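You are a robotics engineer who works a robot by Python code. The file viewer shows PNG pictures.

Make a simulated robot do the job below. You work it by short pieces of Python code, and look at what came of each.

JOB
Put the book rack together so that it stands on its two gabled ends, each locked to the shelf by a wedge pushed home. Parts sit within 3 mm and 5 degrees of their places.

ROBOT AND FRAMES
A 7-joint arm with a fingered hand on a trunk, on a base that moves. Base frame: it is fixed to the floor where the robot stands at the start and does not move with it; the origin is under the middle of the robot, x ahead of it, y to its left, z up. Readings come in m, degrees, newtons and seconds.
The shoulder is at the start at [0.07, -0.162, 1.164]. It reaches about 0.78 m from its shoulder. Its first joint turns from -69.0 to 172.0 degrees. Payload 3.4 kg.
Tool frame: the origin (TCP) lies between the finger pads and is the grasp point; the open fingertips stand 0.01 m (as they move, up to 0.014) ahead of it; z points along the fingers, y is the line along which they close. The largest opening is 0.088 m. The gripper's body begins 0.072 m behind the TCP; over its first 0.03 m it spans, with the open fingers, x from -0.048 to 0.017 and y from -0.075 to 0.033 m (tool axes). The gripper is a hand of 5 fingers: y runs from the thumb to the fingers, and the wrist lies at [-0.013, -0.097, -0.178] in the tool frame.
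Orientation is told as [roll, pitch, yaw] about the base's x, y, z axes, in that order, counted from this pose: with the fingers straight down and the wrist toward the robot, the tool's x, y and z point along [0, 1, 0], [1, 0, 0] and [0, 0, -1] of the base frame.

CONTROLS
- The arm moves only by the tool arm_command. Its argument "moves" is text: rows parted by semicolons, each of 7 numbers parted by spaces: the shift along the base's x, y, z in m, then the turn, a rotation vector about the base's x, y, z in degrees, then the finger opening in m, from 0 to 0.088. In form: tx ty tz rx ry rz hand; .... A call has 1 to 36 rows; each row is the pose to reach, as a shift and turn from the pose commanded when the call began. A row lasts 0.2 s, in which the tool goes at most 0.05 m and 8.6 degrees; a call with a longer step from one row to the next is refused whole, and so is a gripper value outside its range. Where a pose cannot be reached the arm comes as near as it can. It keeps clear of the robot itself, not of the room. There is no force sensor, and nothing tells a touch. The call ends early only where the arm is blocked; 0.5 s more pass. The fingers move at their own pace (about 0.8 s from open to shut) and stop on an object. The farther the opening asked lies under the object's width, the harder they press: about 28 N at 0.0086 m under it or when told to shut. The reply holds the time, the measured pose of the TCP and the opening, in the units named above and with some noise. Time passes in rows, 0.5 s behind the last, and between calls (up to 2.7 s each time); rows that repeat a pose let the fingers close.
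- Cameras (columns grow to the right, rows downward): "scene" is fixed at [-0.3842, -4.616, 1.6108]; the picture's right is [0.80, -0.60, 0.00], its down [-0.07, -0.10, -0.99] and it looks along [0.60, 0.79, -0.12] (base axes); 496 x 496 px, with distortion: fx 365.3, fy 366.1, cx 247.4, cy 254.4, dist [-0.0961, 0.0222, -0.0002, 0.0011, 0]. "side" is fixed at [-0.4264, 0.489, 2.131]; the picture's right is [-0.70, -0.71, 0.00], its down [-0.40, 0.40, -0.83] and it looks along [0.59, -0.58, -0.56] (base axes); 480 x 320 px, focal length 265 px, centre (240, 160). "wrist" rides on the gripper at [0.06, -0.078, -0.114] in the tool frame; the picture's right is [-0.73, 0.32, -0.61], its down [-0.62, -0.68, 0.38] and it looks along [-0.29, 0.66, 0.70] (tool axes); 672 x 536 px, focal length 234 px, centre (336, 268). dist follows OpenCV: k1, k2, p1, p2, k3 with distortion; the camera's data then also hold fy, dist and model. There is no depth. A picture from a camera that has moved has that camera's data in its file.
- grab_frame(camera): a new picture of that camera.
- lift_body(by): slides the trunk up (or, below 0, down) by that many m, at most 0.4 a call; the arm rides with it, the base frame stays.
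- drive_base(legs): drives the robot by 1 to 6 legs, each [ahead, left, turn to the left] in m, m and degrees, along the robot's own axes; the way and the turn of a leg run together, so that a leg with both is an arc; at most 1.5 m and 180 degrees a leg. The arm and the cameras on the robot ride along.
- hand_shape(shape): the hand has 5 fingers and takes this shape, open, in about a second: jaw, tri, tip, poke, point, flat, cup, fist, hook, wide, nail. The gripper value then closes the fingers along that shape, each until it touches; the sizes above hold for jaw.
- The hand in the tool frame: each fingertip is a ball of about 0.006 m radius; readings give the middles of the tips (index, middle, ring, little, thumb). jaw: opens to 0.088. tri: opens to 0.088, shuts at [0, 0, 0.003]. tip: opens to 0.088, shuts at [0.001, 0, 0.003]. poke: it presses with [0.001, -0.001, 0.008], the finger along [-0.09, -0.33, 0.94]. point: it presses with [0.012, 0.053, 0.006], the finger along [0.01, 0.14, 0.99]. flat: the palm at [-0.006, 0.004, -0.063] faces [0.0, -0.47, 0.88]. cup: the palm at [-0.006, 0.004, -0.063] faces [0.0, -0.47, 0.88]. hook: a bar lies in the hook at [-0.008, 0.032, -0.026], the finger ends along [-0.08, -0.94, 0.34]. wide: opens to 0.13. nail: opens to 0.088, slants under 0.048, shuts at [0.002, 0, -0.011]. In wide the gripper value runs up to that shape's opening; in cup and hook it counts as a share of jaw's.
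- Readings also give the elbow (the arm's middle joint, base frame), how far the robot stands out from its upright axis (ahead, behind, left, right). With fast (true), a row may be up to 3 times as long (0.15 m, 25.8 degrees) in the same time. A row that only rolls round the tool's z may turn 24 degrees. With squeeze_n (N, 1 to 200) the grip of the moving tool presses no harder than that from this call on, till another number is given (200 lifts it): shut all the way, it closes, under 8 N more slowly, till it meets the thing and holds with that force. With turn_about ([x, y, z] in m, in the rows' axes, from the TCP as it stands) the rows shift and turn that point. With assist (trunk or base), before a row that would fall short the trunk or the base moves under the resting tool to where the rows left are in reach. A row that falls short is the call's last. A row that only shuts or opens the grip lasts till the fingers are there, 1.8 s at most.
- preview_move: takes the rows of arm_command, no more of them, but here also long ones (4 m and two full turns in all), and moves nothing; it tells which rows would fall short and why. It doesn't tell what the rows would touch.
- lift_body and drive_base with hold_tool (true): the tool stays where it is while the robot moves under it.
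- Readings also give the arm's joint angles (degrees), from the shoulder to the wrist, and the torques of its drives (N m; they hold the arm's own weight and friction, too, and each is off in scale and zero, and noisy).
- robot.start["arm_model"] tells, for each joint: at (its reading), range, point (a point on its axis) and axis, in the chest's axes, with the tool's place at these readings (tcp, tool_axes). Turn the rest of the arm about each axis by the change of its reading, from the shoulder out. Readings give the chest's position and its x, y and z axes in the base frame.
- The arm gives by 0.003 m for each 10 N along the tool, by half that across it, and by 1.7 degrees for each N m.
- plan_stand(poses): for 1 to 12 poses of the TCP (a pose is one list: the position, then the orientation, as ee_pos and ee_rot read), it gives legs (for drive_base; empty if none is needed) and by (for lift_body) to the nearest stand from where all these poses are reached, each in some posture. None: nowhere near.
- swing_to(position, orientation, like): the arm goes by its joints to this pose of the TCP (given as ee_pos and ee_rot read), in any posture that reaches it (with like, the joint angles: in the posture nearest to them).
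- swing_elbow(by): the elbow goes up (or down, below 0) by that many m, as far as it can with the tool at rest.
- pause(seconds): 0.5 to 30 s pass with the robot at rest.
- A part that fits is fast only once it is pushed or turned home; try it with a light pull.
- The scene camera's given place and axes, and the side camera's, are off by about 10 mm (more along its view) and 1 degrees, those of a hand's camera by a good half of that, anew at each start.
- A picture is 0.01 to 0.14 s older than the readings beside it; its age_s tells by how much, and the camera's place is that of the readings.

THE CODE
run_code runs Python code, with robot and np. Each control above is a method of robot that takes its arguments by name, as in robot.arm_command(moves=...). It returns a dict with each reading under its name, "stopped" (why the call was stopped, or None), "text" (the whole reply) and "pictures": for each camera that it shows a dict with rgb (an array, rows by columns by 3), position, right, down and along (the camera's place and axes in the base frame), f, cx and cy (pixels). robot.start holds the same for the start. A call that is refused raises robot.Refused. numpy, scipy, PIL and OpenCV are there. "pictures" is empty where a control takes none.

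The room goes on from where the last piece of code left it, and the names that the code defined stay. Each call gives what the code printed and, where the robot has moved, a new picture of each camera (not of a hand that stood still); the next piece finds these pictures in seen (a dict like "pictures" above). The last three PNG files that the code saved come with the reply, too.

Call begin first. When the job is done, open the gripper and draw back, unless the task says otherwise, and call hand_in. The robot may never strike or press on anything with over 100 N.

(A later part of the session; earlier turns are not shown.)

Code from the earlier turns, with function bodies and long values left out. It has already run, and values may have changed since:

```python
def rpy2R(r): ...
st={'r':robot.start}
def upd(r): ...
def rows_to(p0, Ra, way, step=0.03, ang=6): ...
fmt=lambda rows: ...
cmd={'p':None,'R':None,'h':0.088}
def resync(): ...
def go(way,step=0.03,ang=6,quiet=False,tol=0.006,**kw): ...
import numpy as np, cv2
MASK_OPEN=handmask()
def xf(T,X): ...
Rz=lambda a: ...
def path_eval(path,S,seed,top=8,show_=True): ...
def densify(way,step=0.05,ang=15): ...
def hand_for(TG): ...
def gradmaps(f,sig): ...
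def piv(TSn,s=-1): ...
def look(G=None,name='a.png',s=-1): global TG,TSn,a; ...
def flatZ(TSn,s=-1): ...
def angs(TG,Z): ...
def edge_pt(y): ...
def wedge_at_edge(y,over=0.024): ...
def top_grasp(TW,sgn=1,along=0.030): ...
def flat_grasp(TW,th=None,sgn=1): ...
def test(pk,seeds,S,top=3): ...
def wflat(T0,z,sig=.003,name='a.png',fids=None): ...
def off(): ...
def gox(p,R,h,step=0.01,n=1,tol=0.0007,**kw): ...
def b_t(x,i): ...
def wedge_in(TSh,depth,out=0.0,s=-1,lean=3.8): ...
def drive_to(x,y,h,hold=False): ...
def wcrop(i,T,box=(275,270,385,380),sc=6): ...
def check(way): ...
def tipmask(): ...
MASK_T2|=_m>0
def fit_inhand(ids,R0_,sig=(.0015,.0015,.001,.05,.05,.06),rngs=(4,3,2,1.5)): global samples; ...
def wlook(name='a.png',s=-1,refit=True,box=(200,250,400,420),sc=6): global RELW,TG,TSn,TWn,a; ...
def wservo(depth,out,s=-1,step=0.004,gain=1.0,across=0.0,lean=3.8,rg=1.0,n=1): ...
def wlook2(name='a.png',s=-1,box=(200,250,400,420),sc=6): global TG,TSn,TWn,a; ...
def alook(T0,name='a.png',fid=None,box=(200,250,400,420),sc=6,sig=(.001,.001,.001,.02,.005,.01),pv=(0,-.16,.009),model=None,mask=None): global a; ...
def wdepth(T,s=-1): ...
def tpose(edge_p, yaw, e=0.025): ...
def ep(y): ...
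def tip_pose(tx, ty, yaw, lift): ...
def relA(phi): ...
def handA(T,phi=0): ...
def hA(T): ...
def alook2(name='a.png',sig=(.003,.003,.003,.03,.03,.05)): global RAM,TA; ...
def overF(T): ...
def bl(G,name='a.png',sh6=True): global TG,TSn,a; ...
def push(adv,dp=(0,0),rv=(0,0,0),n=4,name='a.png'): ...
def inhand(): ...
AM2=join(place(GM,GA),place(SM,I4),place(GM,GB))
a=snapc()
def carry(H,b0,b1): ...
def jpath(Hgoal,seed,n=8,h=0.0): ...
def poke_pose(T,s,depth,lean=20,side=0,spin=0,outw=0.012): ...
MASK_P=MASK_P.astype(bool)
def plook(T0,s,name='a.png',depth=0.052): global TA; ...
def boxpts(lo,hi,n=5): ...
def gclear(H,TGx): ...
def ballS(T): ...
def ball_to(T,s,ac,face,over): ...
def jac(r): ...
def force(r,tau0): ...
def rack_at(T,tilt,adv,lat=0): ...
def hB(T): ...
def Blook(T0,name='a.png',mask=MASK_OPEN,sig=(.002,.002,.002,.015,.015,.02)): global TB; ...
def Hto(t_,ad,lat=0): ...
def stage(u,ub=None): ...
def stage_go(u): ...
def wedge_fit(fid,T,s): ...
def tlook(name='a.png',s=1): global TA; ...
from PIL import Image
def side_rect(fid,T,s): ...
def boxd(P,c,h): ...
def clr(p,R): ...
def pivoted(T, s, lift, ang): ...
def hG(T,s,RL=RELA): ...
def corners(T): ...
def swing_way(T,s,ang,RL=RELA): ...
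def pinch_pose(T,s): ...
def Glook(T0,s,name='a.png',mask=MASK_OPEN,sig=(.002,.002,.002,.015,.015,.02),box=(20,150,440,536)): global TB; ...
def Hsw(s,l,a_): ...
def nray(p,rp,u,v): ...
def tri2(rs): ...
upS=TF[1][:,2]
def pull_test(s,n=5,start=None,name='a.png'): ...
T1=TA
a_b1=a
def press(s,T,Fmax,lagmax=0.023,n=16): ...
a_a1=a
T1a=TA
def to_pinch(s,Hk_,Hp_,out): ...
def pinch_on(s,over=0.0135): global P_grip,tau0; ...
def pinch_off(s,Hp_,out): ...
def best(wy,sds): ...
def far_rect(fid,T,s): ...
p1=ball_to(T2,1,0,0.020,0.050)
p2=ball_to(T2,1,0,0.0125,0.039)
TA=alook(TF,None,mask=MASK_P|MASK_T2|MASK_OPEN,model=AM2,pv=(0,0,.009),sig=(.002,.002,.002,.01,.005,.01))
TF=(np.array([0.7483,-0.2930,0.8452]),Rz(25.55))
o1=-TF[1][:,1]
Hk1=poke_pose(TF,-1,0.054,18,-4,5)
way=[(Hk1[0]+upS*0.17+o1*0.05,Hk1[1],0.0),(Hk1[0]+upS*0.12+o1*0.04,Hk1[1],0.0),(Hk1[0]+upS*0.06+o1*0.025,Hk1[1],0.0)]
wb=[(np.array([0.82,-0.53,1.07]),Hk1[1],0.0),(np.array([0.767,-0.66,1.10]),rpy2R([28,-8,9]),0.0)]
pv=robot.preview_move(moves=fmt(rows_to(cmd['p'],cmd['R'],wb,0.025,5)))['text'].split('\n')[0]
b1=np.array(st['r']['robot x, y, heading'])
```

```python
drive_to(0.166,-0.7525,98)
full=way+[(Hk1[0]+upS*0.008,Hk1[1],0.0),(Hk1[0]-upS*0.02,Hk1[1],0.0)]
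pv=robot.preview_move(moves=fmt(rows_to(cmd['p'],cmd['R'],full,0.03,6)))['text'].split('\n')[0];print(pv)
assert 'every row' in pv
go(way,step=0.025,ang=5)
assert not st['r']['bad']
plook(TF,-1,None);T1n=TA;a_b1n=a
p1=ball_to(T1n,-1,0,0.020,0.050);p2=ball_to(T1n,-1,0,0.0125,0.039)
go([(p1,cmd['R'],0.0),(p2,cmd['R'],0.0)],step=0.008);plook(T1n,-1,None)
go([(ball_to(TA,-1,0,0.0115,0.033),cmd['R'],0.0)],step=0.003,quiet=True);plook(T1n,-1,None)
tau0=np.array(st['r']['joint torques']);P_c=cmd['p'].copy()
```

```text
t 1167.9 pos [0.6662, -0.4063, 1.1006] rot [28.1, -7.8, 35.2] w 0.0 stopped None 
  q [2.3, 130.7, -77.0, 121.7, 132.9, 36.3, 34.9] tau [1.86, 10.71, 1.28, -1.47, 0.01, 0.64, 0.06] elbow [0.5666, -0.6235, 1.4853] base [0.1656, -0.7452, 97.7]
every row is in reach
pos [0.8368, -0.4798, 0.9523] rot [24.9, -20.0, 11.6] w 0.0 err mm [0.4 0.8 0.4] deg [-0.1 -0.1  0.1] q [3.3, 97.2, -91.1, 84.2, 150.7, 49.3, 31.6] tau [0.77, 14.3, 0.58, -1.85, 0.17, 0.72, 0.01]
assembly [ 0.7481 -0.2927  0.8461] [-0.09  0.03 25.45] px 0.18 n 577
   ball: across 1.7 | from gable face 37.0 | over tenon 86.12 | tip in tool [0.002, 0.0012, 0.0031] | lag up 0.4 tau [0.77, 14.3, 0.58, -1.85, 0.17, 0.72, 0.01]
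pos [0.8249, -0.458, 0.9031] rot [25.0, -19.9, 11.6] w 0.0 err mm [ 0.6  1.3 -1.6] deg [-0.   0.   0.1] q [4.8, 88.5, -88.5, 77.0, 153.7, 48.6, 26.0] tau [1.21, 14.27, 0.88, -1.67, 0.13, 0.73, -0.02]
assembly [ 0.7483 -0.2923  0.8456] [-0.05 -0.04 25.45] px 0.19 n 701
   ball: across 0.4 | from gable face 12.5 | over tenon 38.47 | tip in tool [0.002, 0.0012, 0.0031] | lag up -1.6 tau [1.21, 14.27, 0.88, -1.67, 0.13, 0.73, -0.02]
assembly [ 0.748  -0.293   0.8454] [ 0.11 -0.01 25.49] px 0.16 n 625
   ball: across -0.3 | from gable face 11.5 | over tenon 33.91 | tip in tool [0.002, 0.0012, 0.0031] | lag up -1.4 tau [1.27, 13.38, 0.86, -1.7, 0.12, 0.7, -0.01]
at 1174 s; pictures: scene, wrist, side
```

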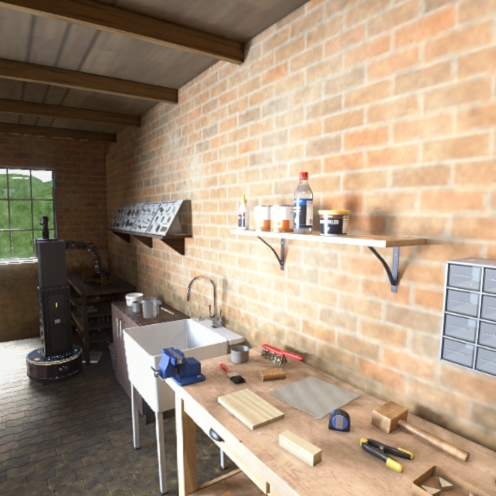

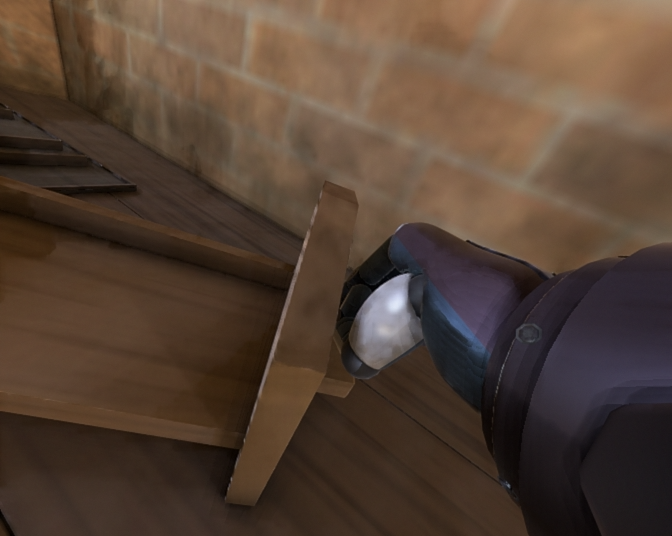

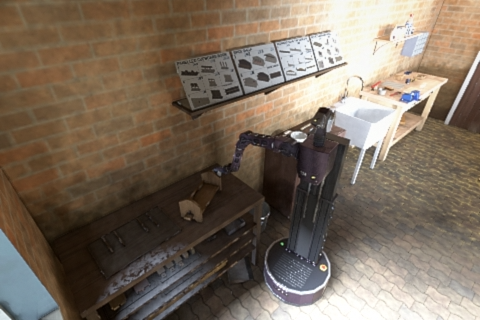

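```python
press(-1,T1n,28,lagmax=0.018)
go([(P_c+upS*0.006,cmd['R'],0.0)],step=0.005,tol=0.012,quiet=True)
go([(Hk1[0]+upS*0.035+o1*0.012,Hk1[1],0.0),(Hk1[0]+upS*0.06+o1*0.025,Hk1[1],0.0)],step=0.012)
plook(TF,-1,None);a_a1n=a;T1an=TA
im=np.vstack([np.hstack([side_rect(a_b1,T1,-1),side_rect(a_a1,T1a,-1)]),np.hstack([side_rect(a_b1n,T1n,-1),side_rect(a_a1n,T1an,-1)])])
Image.fromarray(im).save('a.png')
```

```text
assembly [ 0.7485 -0.2933  0.8457] [ 0.01  0.01 25.45] px 0.17 n 619
   ball: across -0.3 | from gable face 11.3 | over tenon 31.27 | tip in tool [0.002, 0.0012, 0.0031] | lag up -0.9 tau [0.36, 13.4, 0.59, -2.25, 0.0, 0.72, 0.08]
   F [ 0.2  0.6 -0.6] rot [24.8, -19.9, 11.6]
assembly [ 0.7483 -0.2928  0.8455] [ 0.1  -0.06 25.56] px 0.18 n 632
   ball: across -0.3 | from gable face 11.8 | over tenon 29.73 | tip in tool [0.002, 0.0012, 0.0031] | lag up -0.9 tau [1.31, 13.37, 0.96, -2.19, 0.03, 0.6, 0.04]
   F [-1.4 -1.3  1.4] rot [24.9, -20.0, 11.7]
assembly [ 0.7482 -0.2921  0.8452] [ 0.1  -0.08 25.52] px 0.17 n 633
   ball: across -0.4 | from gable face 12.0 | over tenon 28.74 | tip in tool [0.002, 0.0012, 0.0031] | lag up -1.0 tau [0.22, 12.46, 0.68, -1.66, 0.0, 0.39, 0.02]
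   F [0.2 0.2 1.4] rot [25.0, -20.2, 11.6]
assembly [ 0.7483 -0.2928  0.8454] [ 0.05  0.05 25.46] px 0.18 n 644
   ball: across -0.3 | from gable face 12.4 | over tenon 28.19 | tip in tool [0.0016, 0.0004, 0.0032] | lag up 2.1 tau [-0.3, 10.58, 0.23, -1.03, -0.06, -0.32, -0.04]
   F [-0.3 -0.2  5.8] rot [25.0, -20.3, 11.5]
assembly [ 0.749  -0.2931  0.845 ] [ 0.    0.08 25.45] px 0.17 n 633
   ball: across -0.7 | from gable face 12.2 | over tenon 28.71 | tip in tool [0.0019, 0.0006, 0.0028] | lag up 4.0 tau [-0.75, 8.87, -0.24, -0.24, -0.06, -0.69, -0.08]
   F [0.7 0.5 7.6] rot [24.9, -20.3, 11.5]
assembly [ 0.7486 -0.2928  0.8454] [ 0.02 -0.03 25.46] px 0.18 n 639
   ball: across -0.4 | from gable face 12.3 | over tenon 28.72 | tip in tool [0.0019, 0.0006, 0.0028] | lag up 5.9 tau [-1.13, 6.86, -0.76, 1.15, 0.13, -1.37, -0.27]
   F [ 0.7  1.3 11.5] rot [25.1, -20.5, 11.5]
assembly [ 0.7493 -0.2926  0.8448] [-0.27 -0.22 25.31] px 0.19 n 740
   ball: across -0.5 | from gable face 12.5 | over tenon 28.11 | tip in tool [0.0019, 0.0006, 0.0028] | lag up 7.7 tau [-0.97, 4.77, -1.33, 1.47, 0.19, -2.06, -0.34]
   F [-1.9 -0.3 17.5] rot [25.2, -20.7, 11.5]
assembly [ 0.7489 -0.2926  0.8448] [-0.23 -0.14 25.26] px 0.20 n 736
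   ball: across 0.5 | from gable face 12.5 | over tenon 28.21 | tip in tool [0.0019, 0.0003, 0.0028] | lag up 10.1 tau [-1.76, 2.84, -2.09, 2.41, 0.21, -2.66, -0.45]
   F [-1.3  0.9 20.5] rot [25.3, -20.9, 11.4]
assembly [ 0.748  -0.2925  0.8454] [ 0.12  0.02 25.48] px 0.19 n 638
   ball: across -1.5 | from gable face 12.5 | over tenon 27.46 | tip in tool [0.0012, -0.001, 0.0024] | lag up 10.9 tau [-2.12, 3.12, -2.43, 2.98, 0.19, -3.0, -0.45]
   F [ 0.1  2.2 20.2] rot [25.4, -21.0, 11.4]
assembly [ 0.7483 -0.2935  0.8459] [ 0.17 -0.08 25.45] px 0.19 n 639
   ball: across -1.4 | from gable face 12.6 | over tenon 27.41 | tip in tool [0.0012, -0.001, 0.0024] | lag up 12.9 tau [-3.19, 1.0, -2.68, 3.03, 0.1, -3.37, -0.48]
   F [-0.8  1.7 23.6] rot [25.6, -21.3, 11.3]
assembly [ 0.7482 -0.2924  0.8457] [ 0.06  0.14 25.48] px 0.18 n 641
   ball: across -0.5 | from gable face 11.1 | over tenon 28.11 | tip in tool [0.0028, 0.0005, 0.0031] | lag up 16.4 tau [-3.34, 0.23, -3.09, 3.71, 0.34, -3.71, -0.59]
   F [-1.4  2.4 25.7] rot [25.5, -21.4, 11.3]
assembly [ 0.7484 -0.293   0.8462] [ 0.1   0.14 25.48] px 0.19 n 642
   ball: across -0.6 | from gable face 12.5 | over tenon 27.92 | tip in tool [0.0014, 0.0004, 0.0033] | lag up 18.9 tau [-4.28, -1.88, -3.93, 4.56, 0.34, -4.59, -0.69]
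   F [-1.8  3.  30.4] rot [25.7, -21.7, 11.2]
pos [0.8365, -0.4815, 0.951] rot [24.9, -20.1, 11.6] w 0.0 err mm [ 0.1 -0.9 -0.9] deg [-0.1 -0.2  0.1] q [1.9, 97.2, -90.1, 84.0, 150.7, 49.3, 32.1] tau [0.01, 13.91, 0.35, -2.46, 0.05, 0.55, 0.08]
assembly [ 0.7491 -0.2928  0.8458] [-0.06 -0.13 25.45] px 0.16 n 575
   ball: across 0.8 | from gable face 38.0 | over tenon 85.63 | tip in tool [0.0014, 0.0004, 0.0033] | lag up -0.9 tau [0.01, 13.91, 0.35, -2.46, 0.05, 0.55, 0.08]
at 1185 s; pictures: scene, wrist, side, a.png
```

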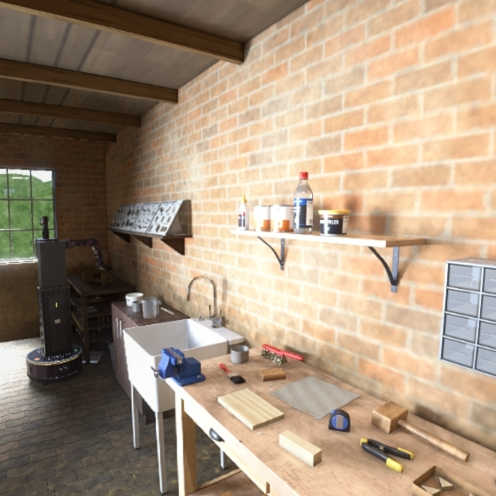

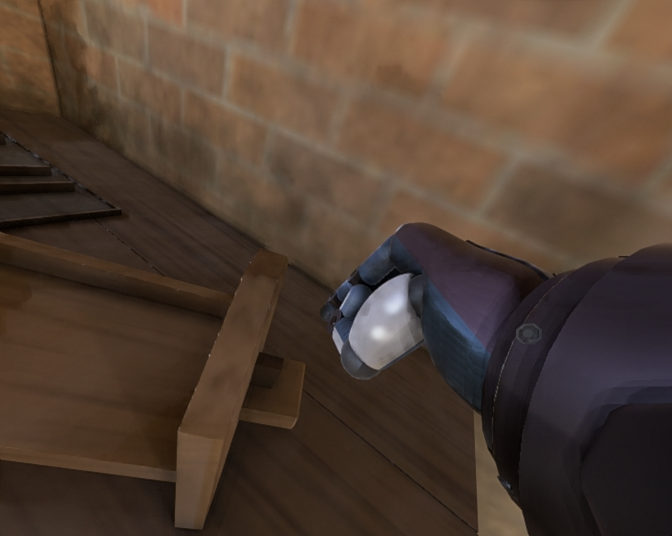

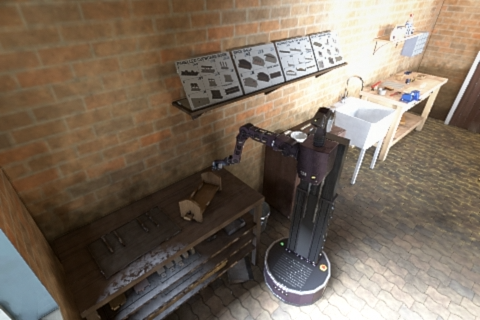

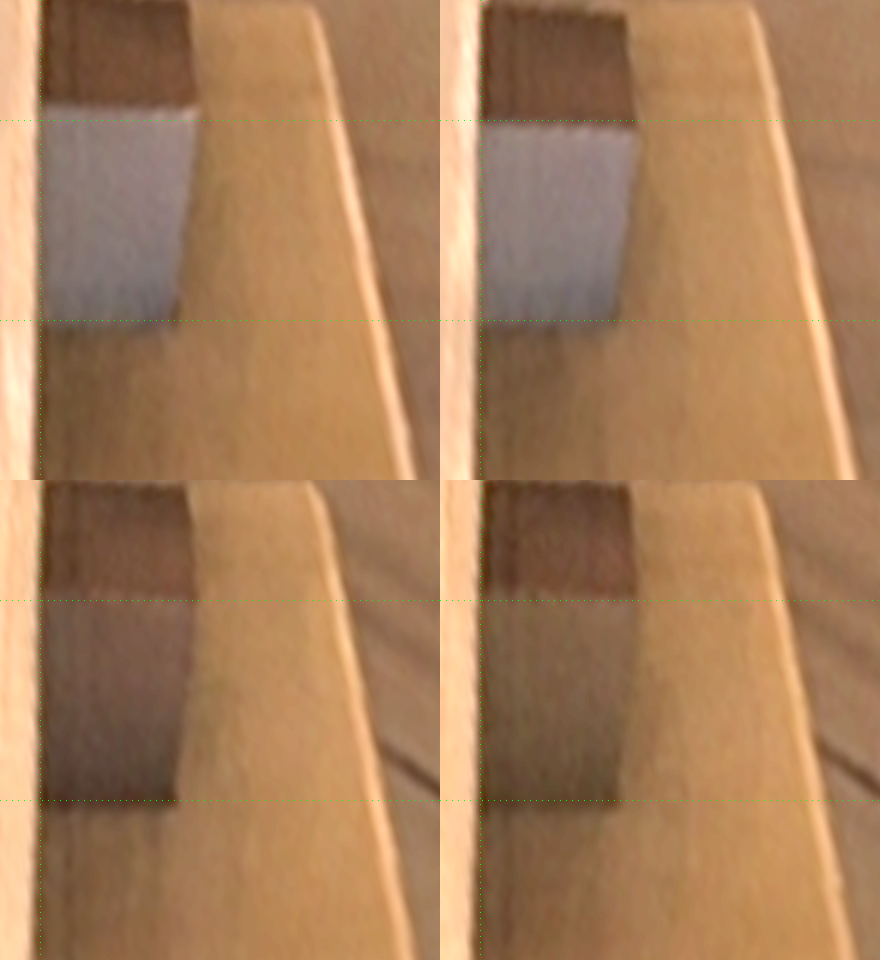

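```python
way=[(Hk1[0]+upS*0.12+o1*0.04,Hk1[1],0.0),(Hk1[0]+upS*0.17+o1*0.05,Hk1[1],0.0),(np.array([0.70,-0.50,1.11]),rpy2R([28,-8,25]),0.0)]
for w in way: print(np.round(w[0],3))
print(st['r']['ee_pos'],st['r']['ee_rot'])
print(check(way))
```

```text
[ 0.843 -0.494  1.012]
[ 0.847 -0.503  1.062]
[ 0.7  -0.5   1.11]
[0.8365, -0.4815, 0.951] [24.9, -20.1, 11.6]
[ 0.17 -0.75 97.7   1.3 ] margin 13 elbow z 1.31 [  5.  96. -92.  82. 150.  48.  33.] [ 11. 134. -97. 123. 124.  41.  44.]
[[  5.  96. -92.  82. 150.  48.  33.]
 [  6. 102. -94.  86. 148.  47.  34.]
 [  7. 107. -96.  90. 146.  46.  36.]
 [  8. 111. -96.  92. 145.  44.  37.]
 [  8. 115. -97.  94. 143.  43.  39.]
 [  9. 120. -97. 103. 138.  43.  40.]
 [ 10. 125. -97. 110. 133.  43.  41.]
 [ 10. 130. -97. 117. 129.  42.  42.]
 [ 11. 134. -97. 123. 124.  41.  44.]]
every row is in reach
None
at 1185 s; pictures: scene, wrist, side
```

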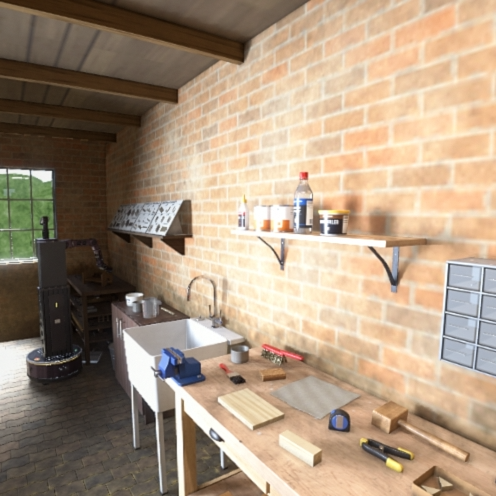

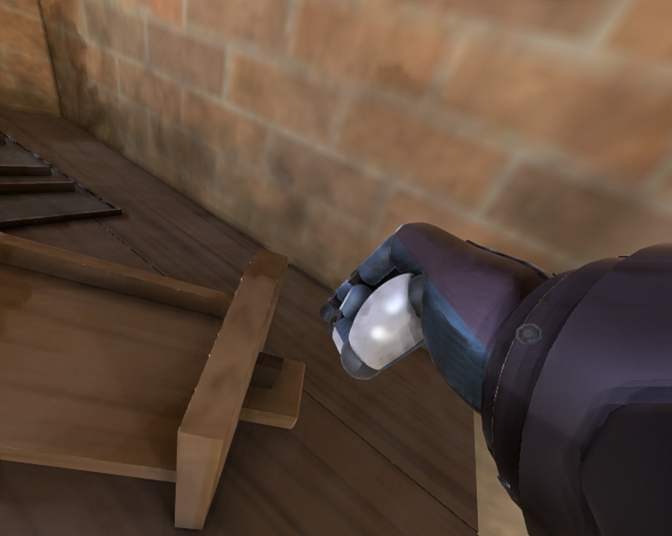

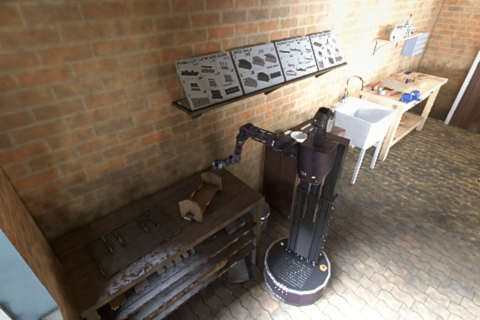

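```python
r=go(way)
print(st['r']['ee_pos'],st['r']['ee_rot'],st['r'].get('stopped'))
upd(robot.hand_shape(shape='jaw'))
print(st['r']['text'][:900])
```

```text
pos [0.7004, -0.4999, 1.1108] rot [28.0, -8.2, 24.9] w 0.0 err mm [0.4 0.1 0.8] deg [ 0.1 -0.2 -0.1] q [4.8, 134.5, -95.8, 124.5, 124.4, 45.8, 45.6] tau [0.12, 10.42, 0.12, -2.02, 0.05, 0.48, 0.07]
[0.7004, -0.4999, 1.1108] [28.0, -8.2, 24.9] None
time: 1188.6
ee_pos: [0.7008, -0.4999, 1.1104]
ee_rot: [28.0, -8.1, 24.9]
width: 0.0804
shape: jaw
fingertips: [[0.0051, 0.0455, 0.004], [-0.0095, 0.0463, 0.0039], [-0.023, 0.0426, 0.0022], [-0.0363, 0.0398, -0.0129], [-0.0009, -0.0475, 0.0026]]
joint angles: [4.9, 134.5, -95.9, 124.4, 124.2, 45.7, 45.7]
joint torques: [-0.3, 11.06, 0.27, -1.62, 0.18, 0.62, 0.02]
elbow: [0.5601, -0.6431, 1.4983]
trunk travel left (down, up): [-0.79, 0.15]
robot x, y, heading: [0.1656, -0.7452, 97.7]
stands out: [0.261, 0.261, 0.261, 0.628]
chest position: [0.1721, -0.7486, 1.3039]
chest axes: [[-0.1391, 0.9903, 0.0006], [-0.9903, -0.1391, 0.0025], [0.0025, -0.0002, 1.0]]
at 1189 s; pictures: scene, wrist, side
```

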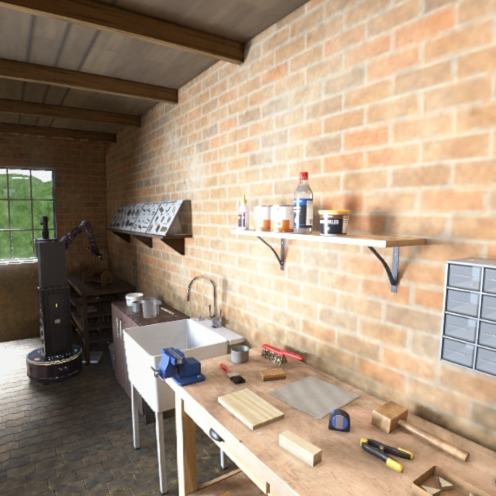

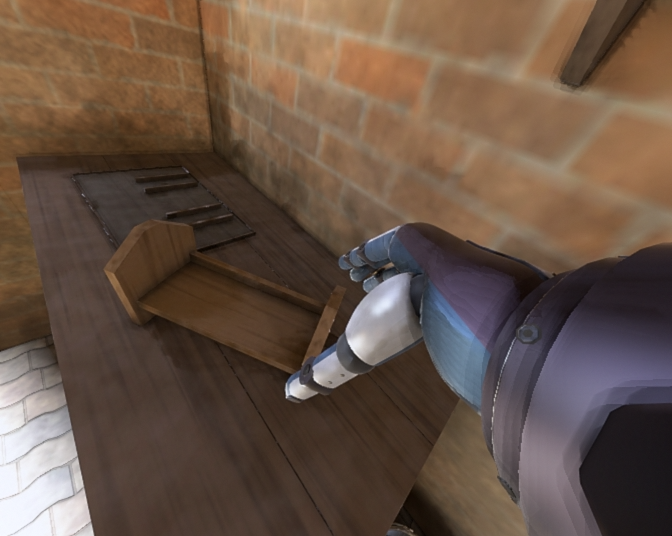

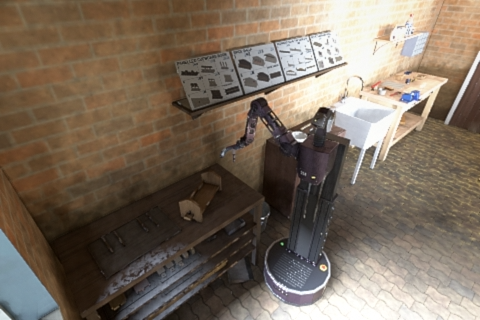

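```python
upd(robot.pause(seconds=3))
try:
    out=alook(TF,'final',mask=MASK_P|MASK_T2|MASK_OPEN,model=AM2,pv=(0,0,.009))
    print(out if not isinstance(out,tuple) else [np.round(o,4) if isinstance(o,np.ndarray) else type(o) for o in out])
except Exception as e:
    print('err',repr(e))
from PIL import Image
g=robot.grab_frame(camera='side')['pictures']['side']['rgb']
Image.fromarray(g[140:260,130:290]).resize((960,720),Image.LANCZOS).point(lambda v:min(255,int(255*(v/255)**0.65))).save('side_final.png')
```

```text
err ValueError('unknown file extension: ')
at 1192 s; pictures: scene, wrist, side, side_final.png
```

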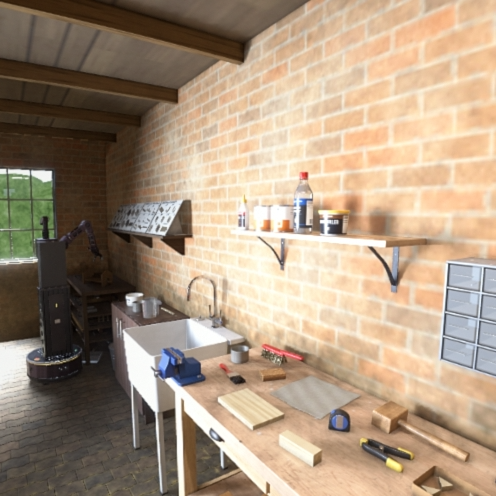

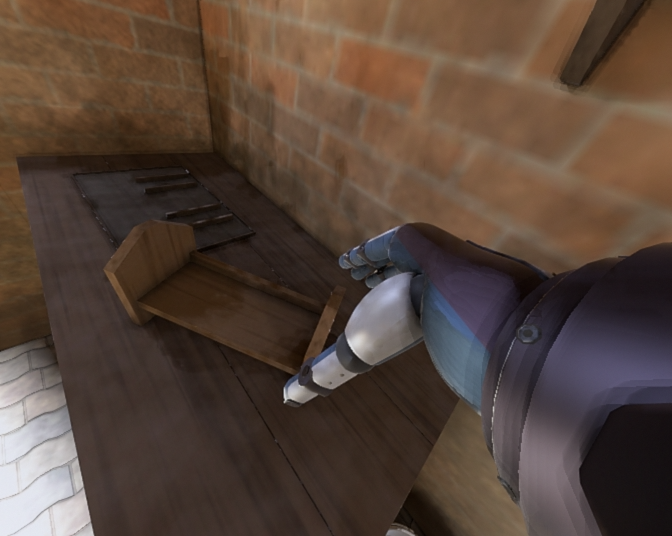

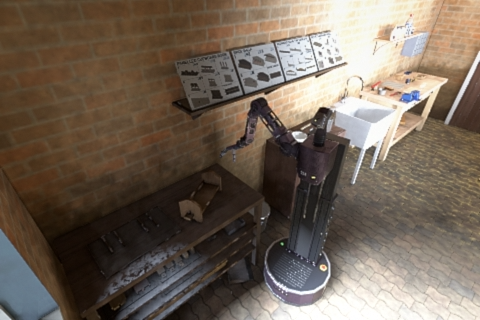

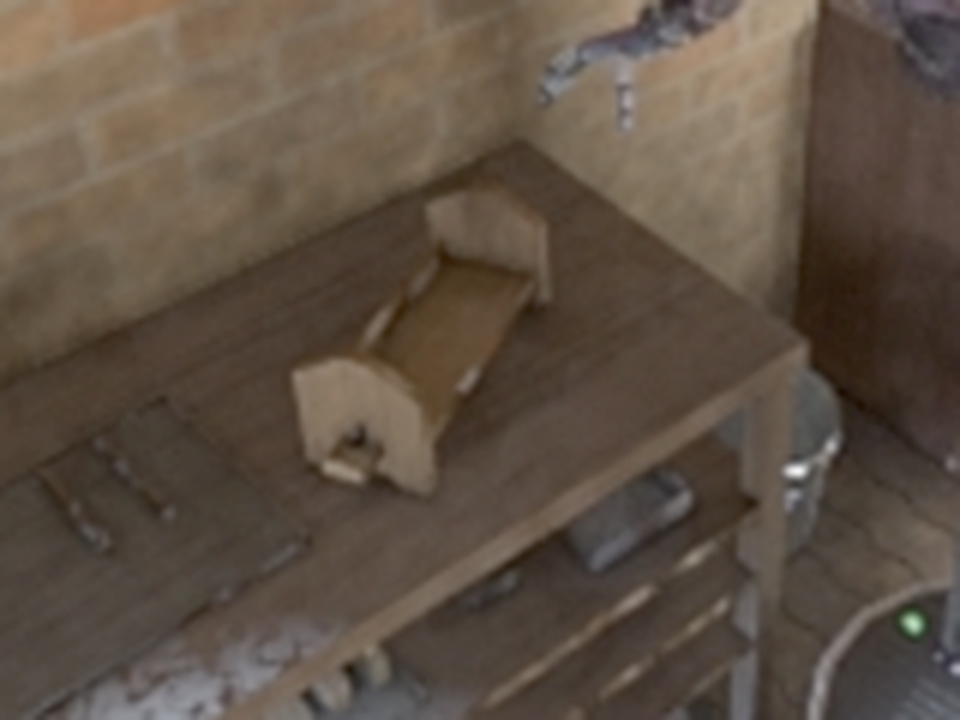

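```python
try:
    out=alook(TF,'final.png',mask=MASK_P|MASK_T2|MASK_OPEN,model=AM2,pv=(0,0,.009))
except Exception as e:
    print('err',repr(e))
drive_to(0.05,-0.75,98)
print(st['r']['text'][:700])
```

```text
assembly [ 0.7489 -0.2926  0.8456] [-0.08 -0.24 25.35] px 0.14 n 305
t 1193.6 pos [0.5877, -0.5045, 1.1091] rot [28.0, -8.1, 24.9] w 0.0881 stopped None 
  q [4.9, 134.4, -95.8, 124.3, 124.2, 45.7, 45.8] tau [-0.01, 10.75, 0.33, -1.49, 0.14, 0.61, -0.01] elbow [0.4418, -0.6468, 1.4961] base [0.0555, -0.751, 97.9]
time: 1193.6
ee_pos: [0.5877, -0.5045, 1.1091]
ee_rot: [28.0, -8.1, 24.9]
width: 0.0881
shape: jaw
fingertips: [[0.0048, 0.0502, 0.0013], [-0.01, 0.0505, 0.0034], [-0.0231, 0.0503, 0.0007], [-0.0361, 0.0467, -0.0157], [-0.0003, -0.0495, 0.001]]
joint angles: [4.9, 134.4, -95.8, 124.3, 124.2, 45.7, 45.8]
joint torques: [-0.01, 10.75, 0.33, -1.49, 0.14, 0.61, -0.01]
elbow: [0.4418, -0.6468, 1.4961]
trunk travel left (down, up): [-0.79, 0.15]
robot x, y, heading: [0.0555, -0.751, 97.9]
stands out: [0.261, 0.261, 0.261, 0.63]
chest position: [0.0571, -0.7542, 1.3039]
chest axes: [[-0.1393, 0.9902, 0.0006], [-0.9902, -0.1393, 0.0029], [0.003, -0.0002, 1.0]]
at 1194 s; pictures: scene, wrist, side, final.png
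```

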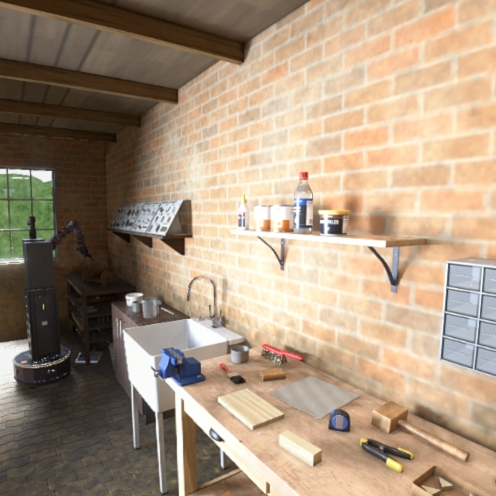

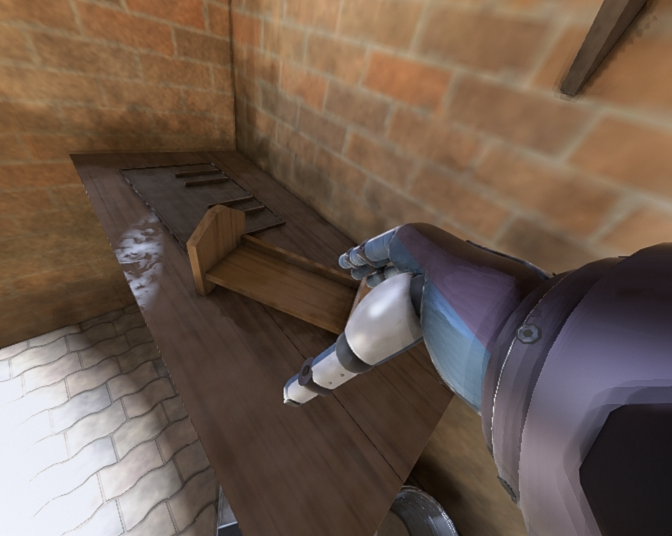

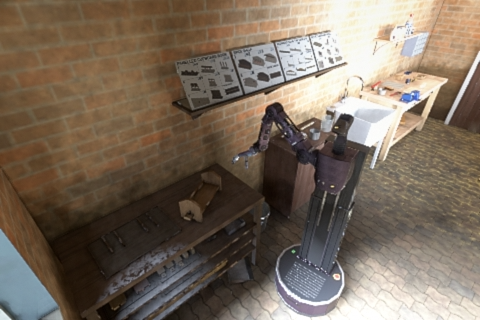

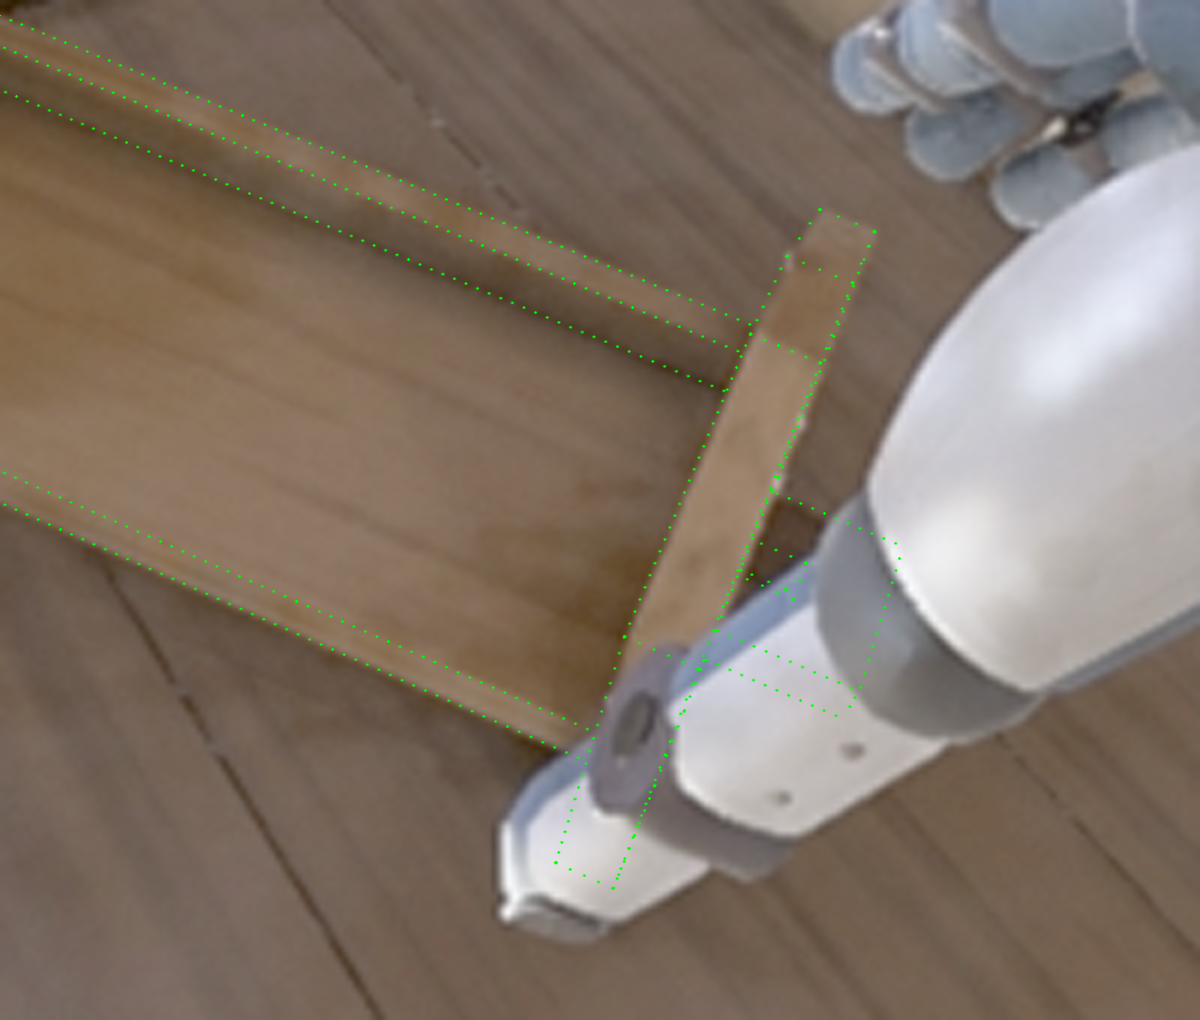

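Request:
hand_in()

```text
Handed in.
```

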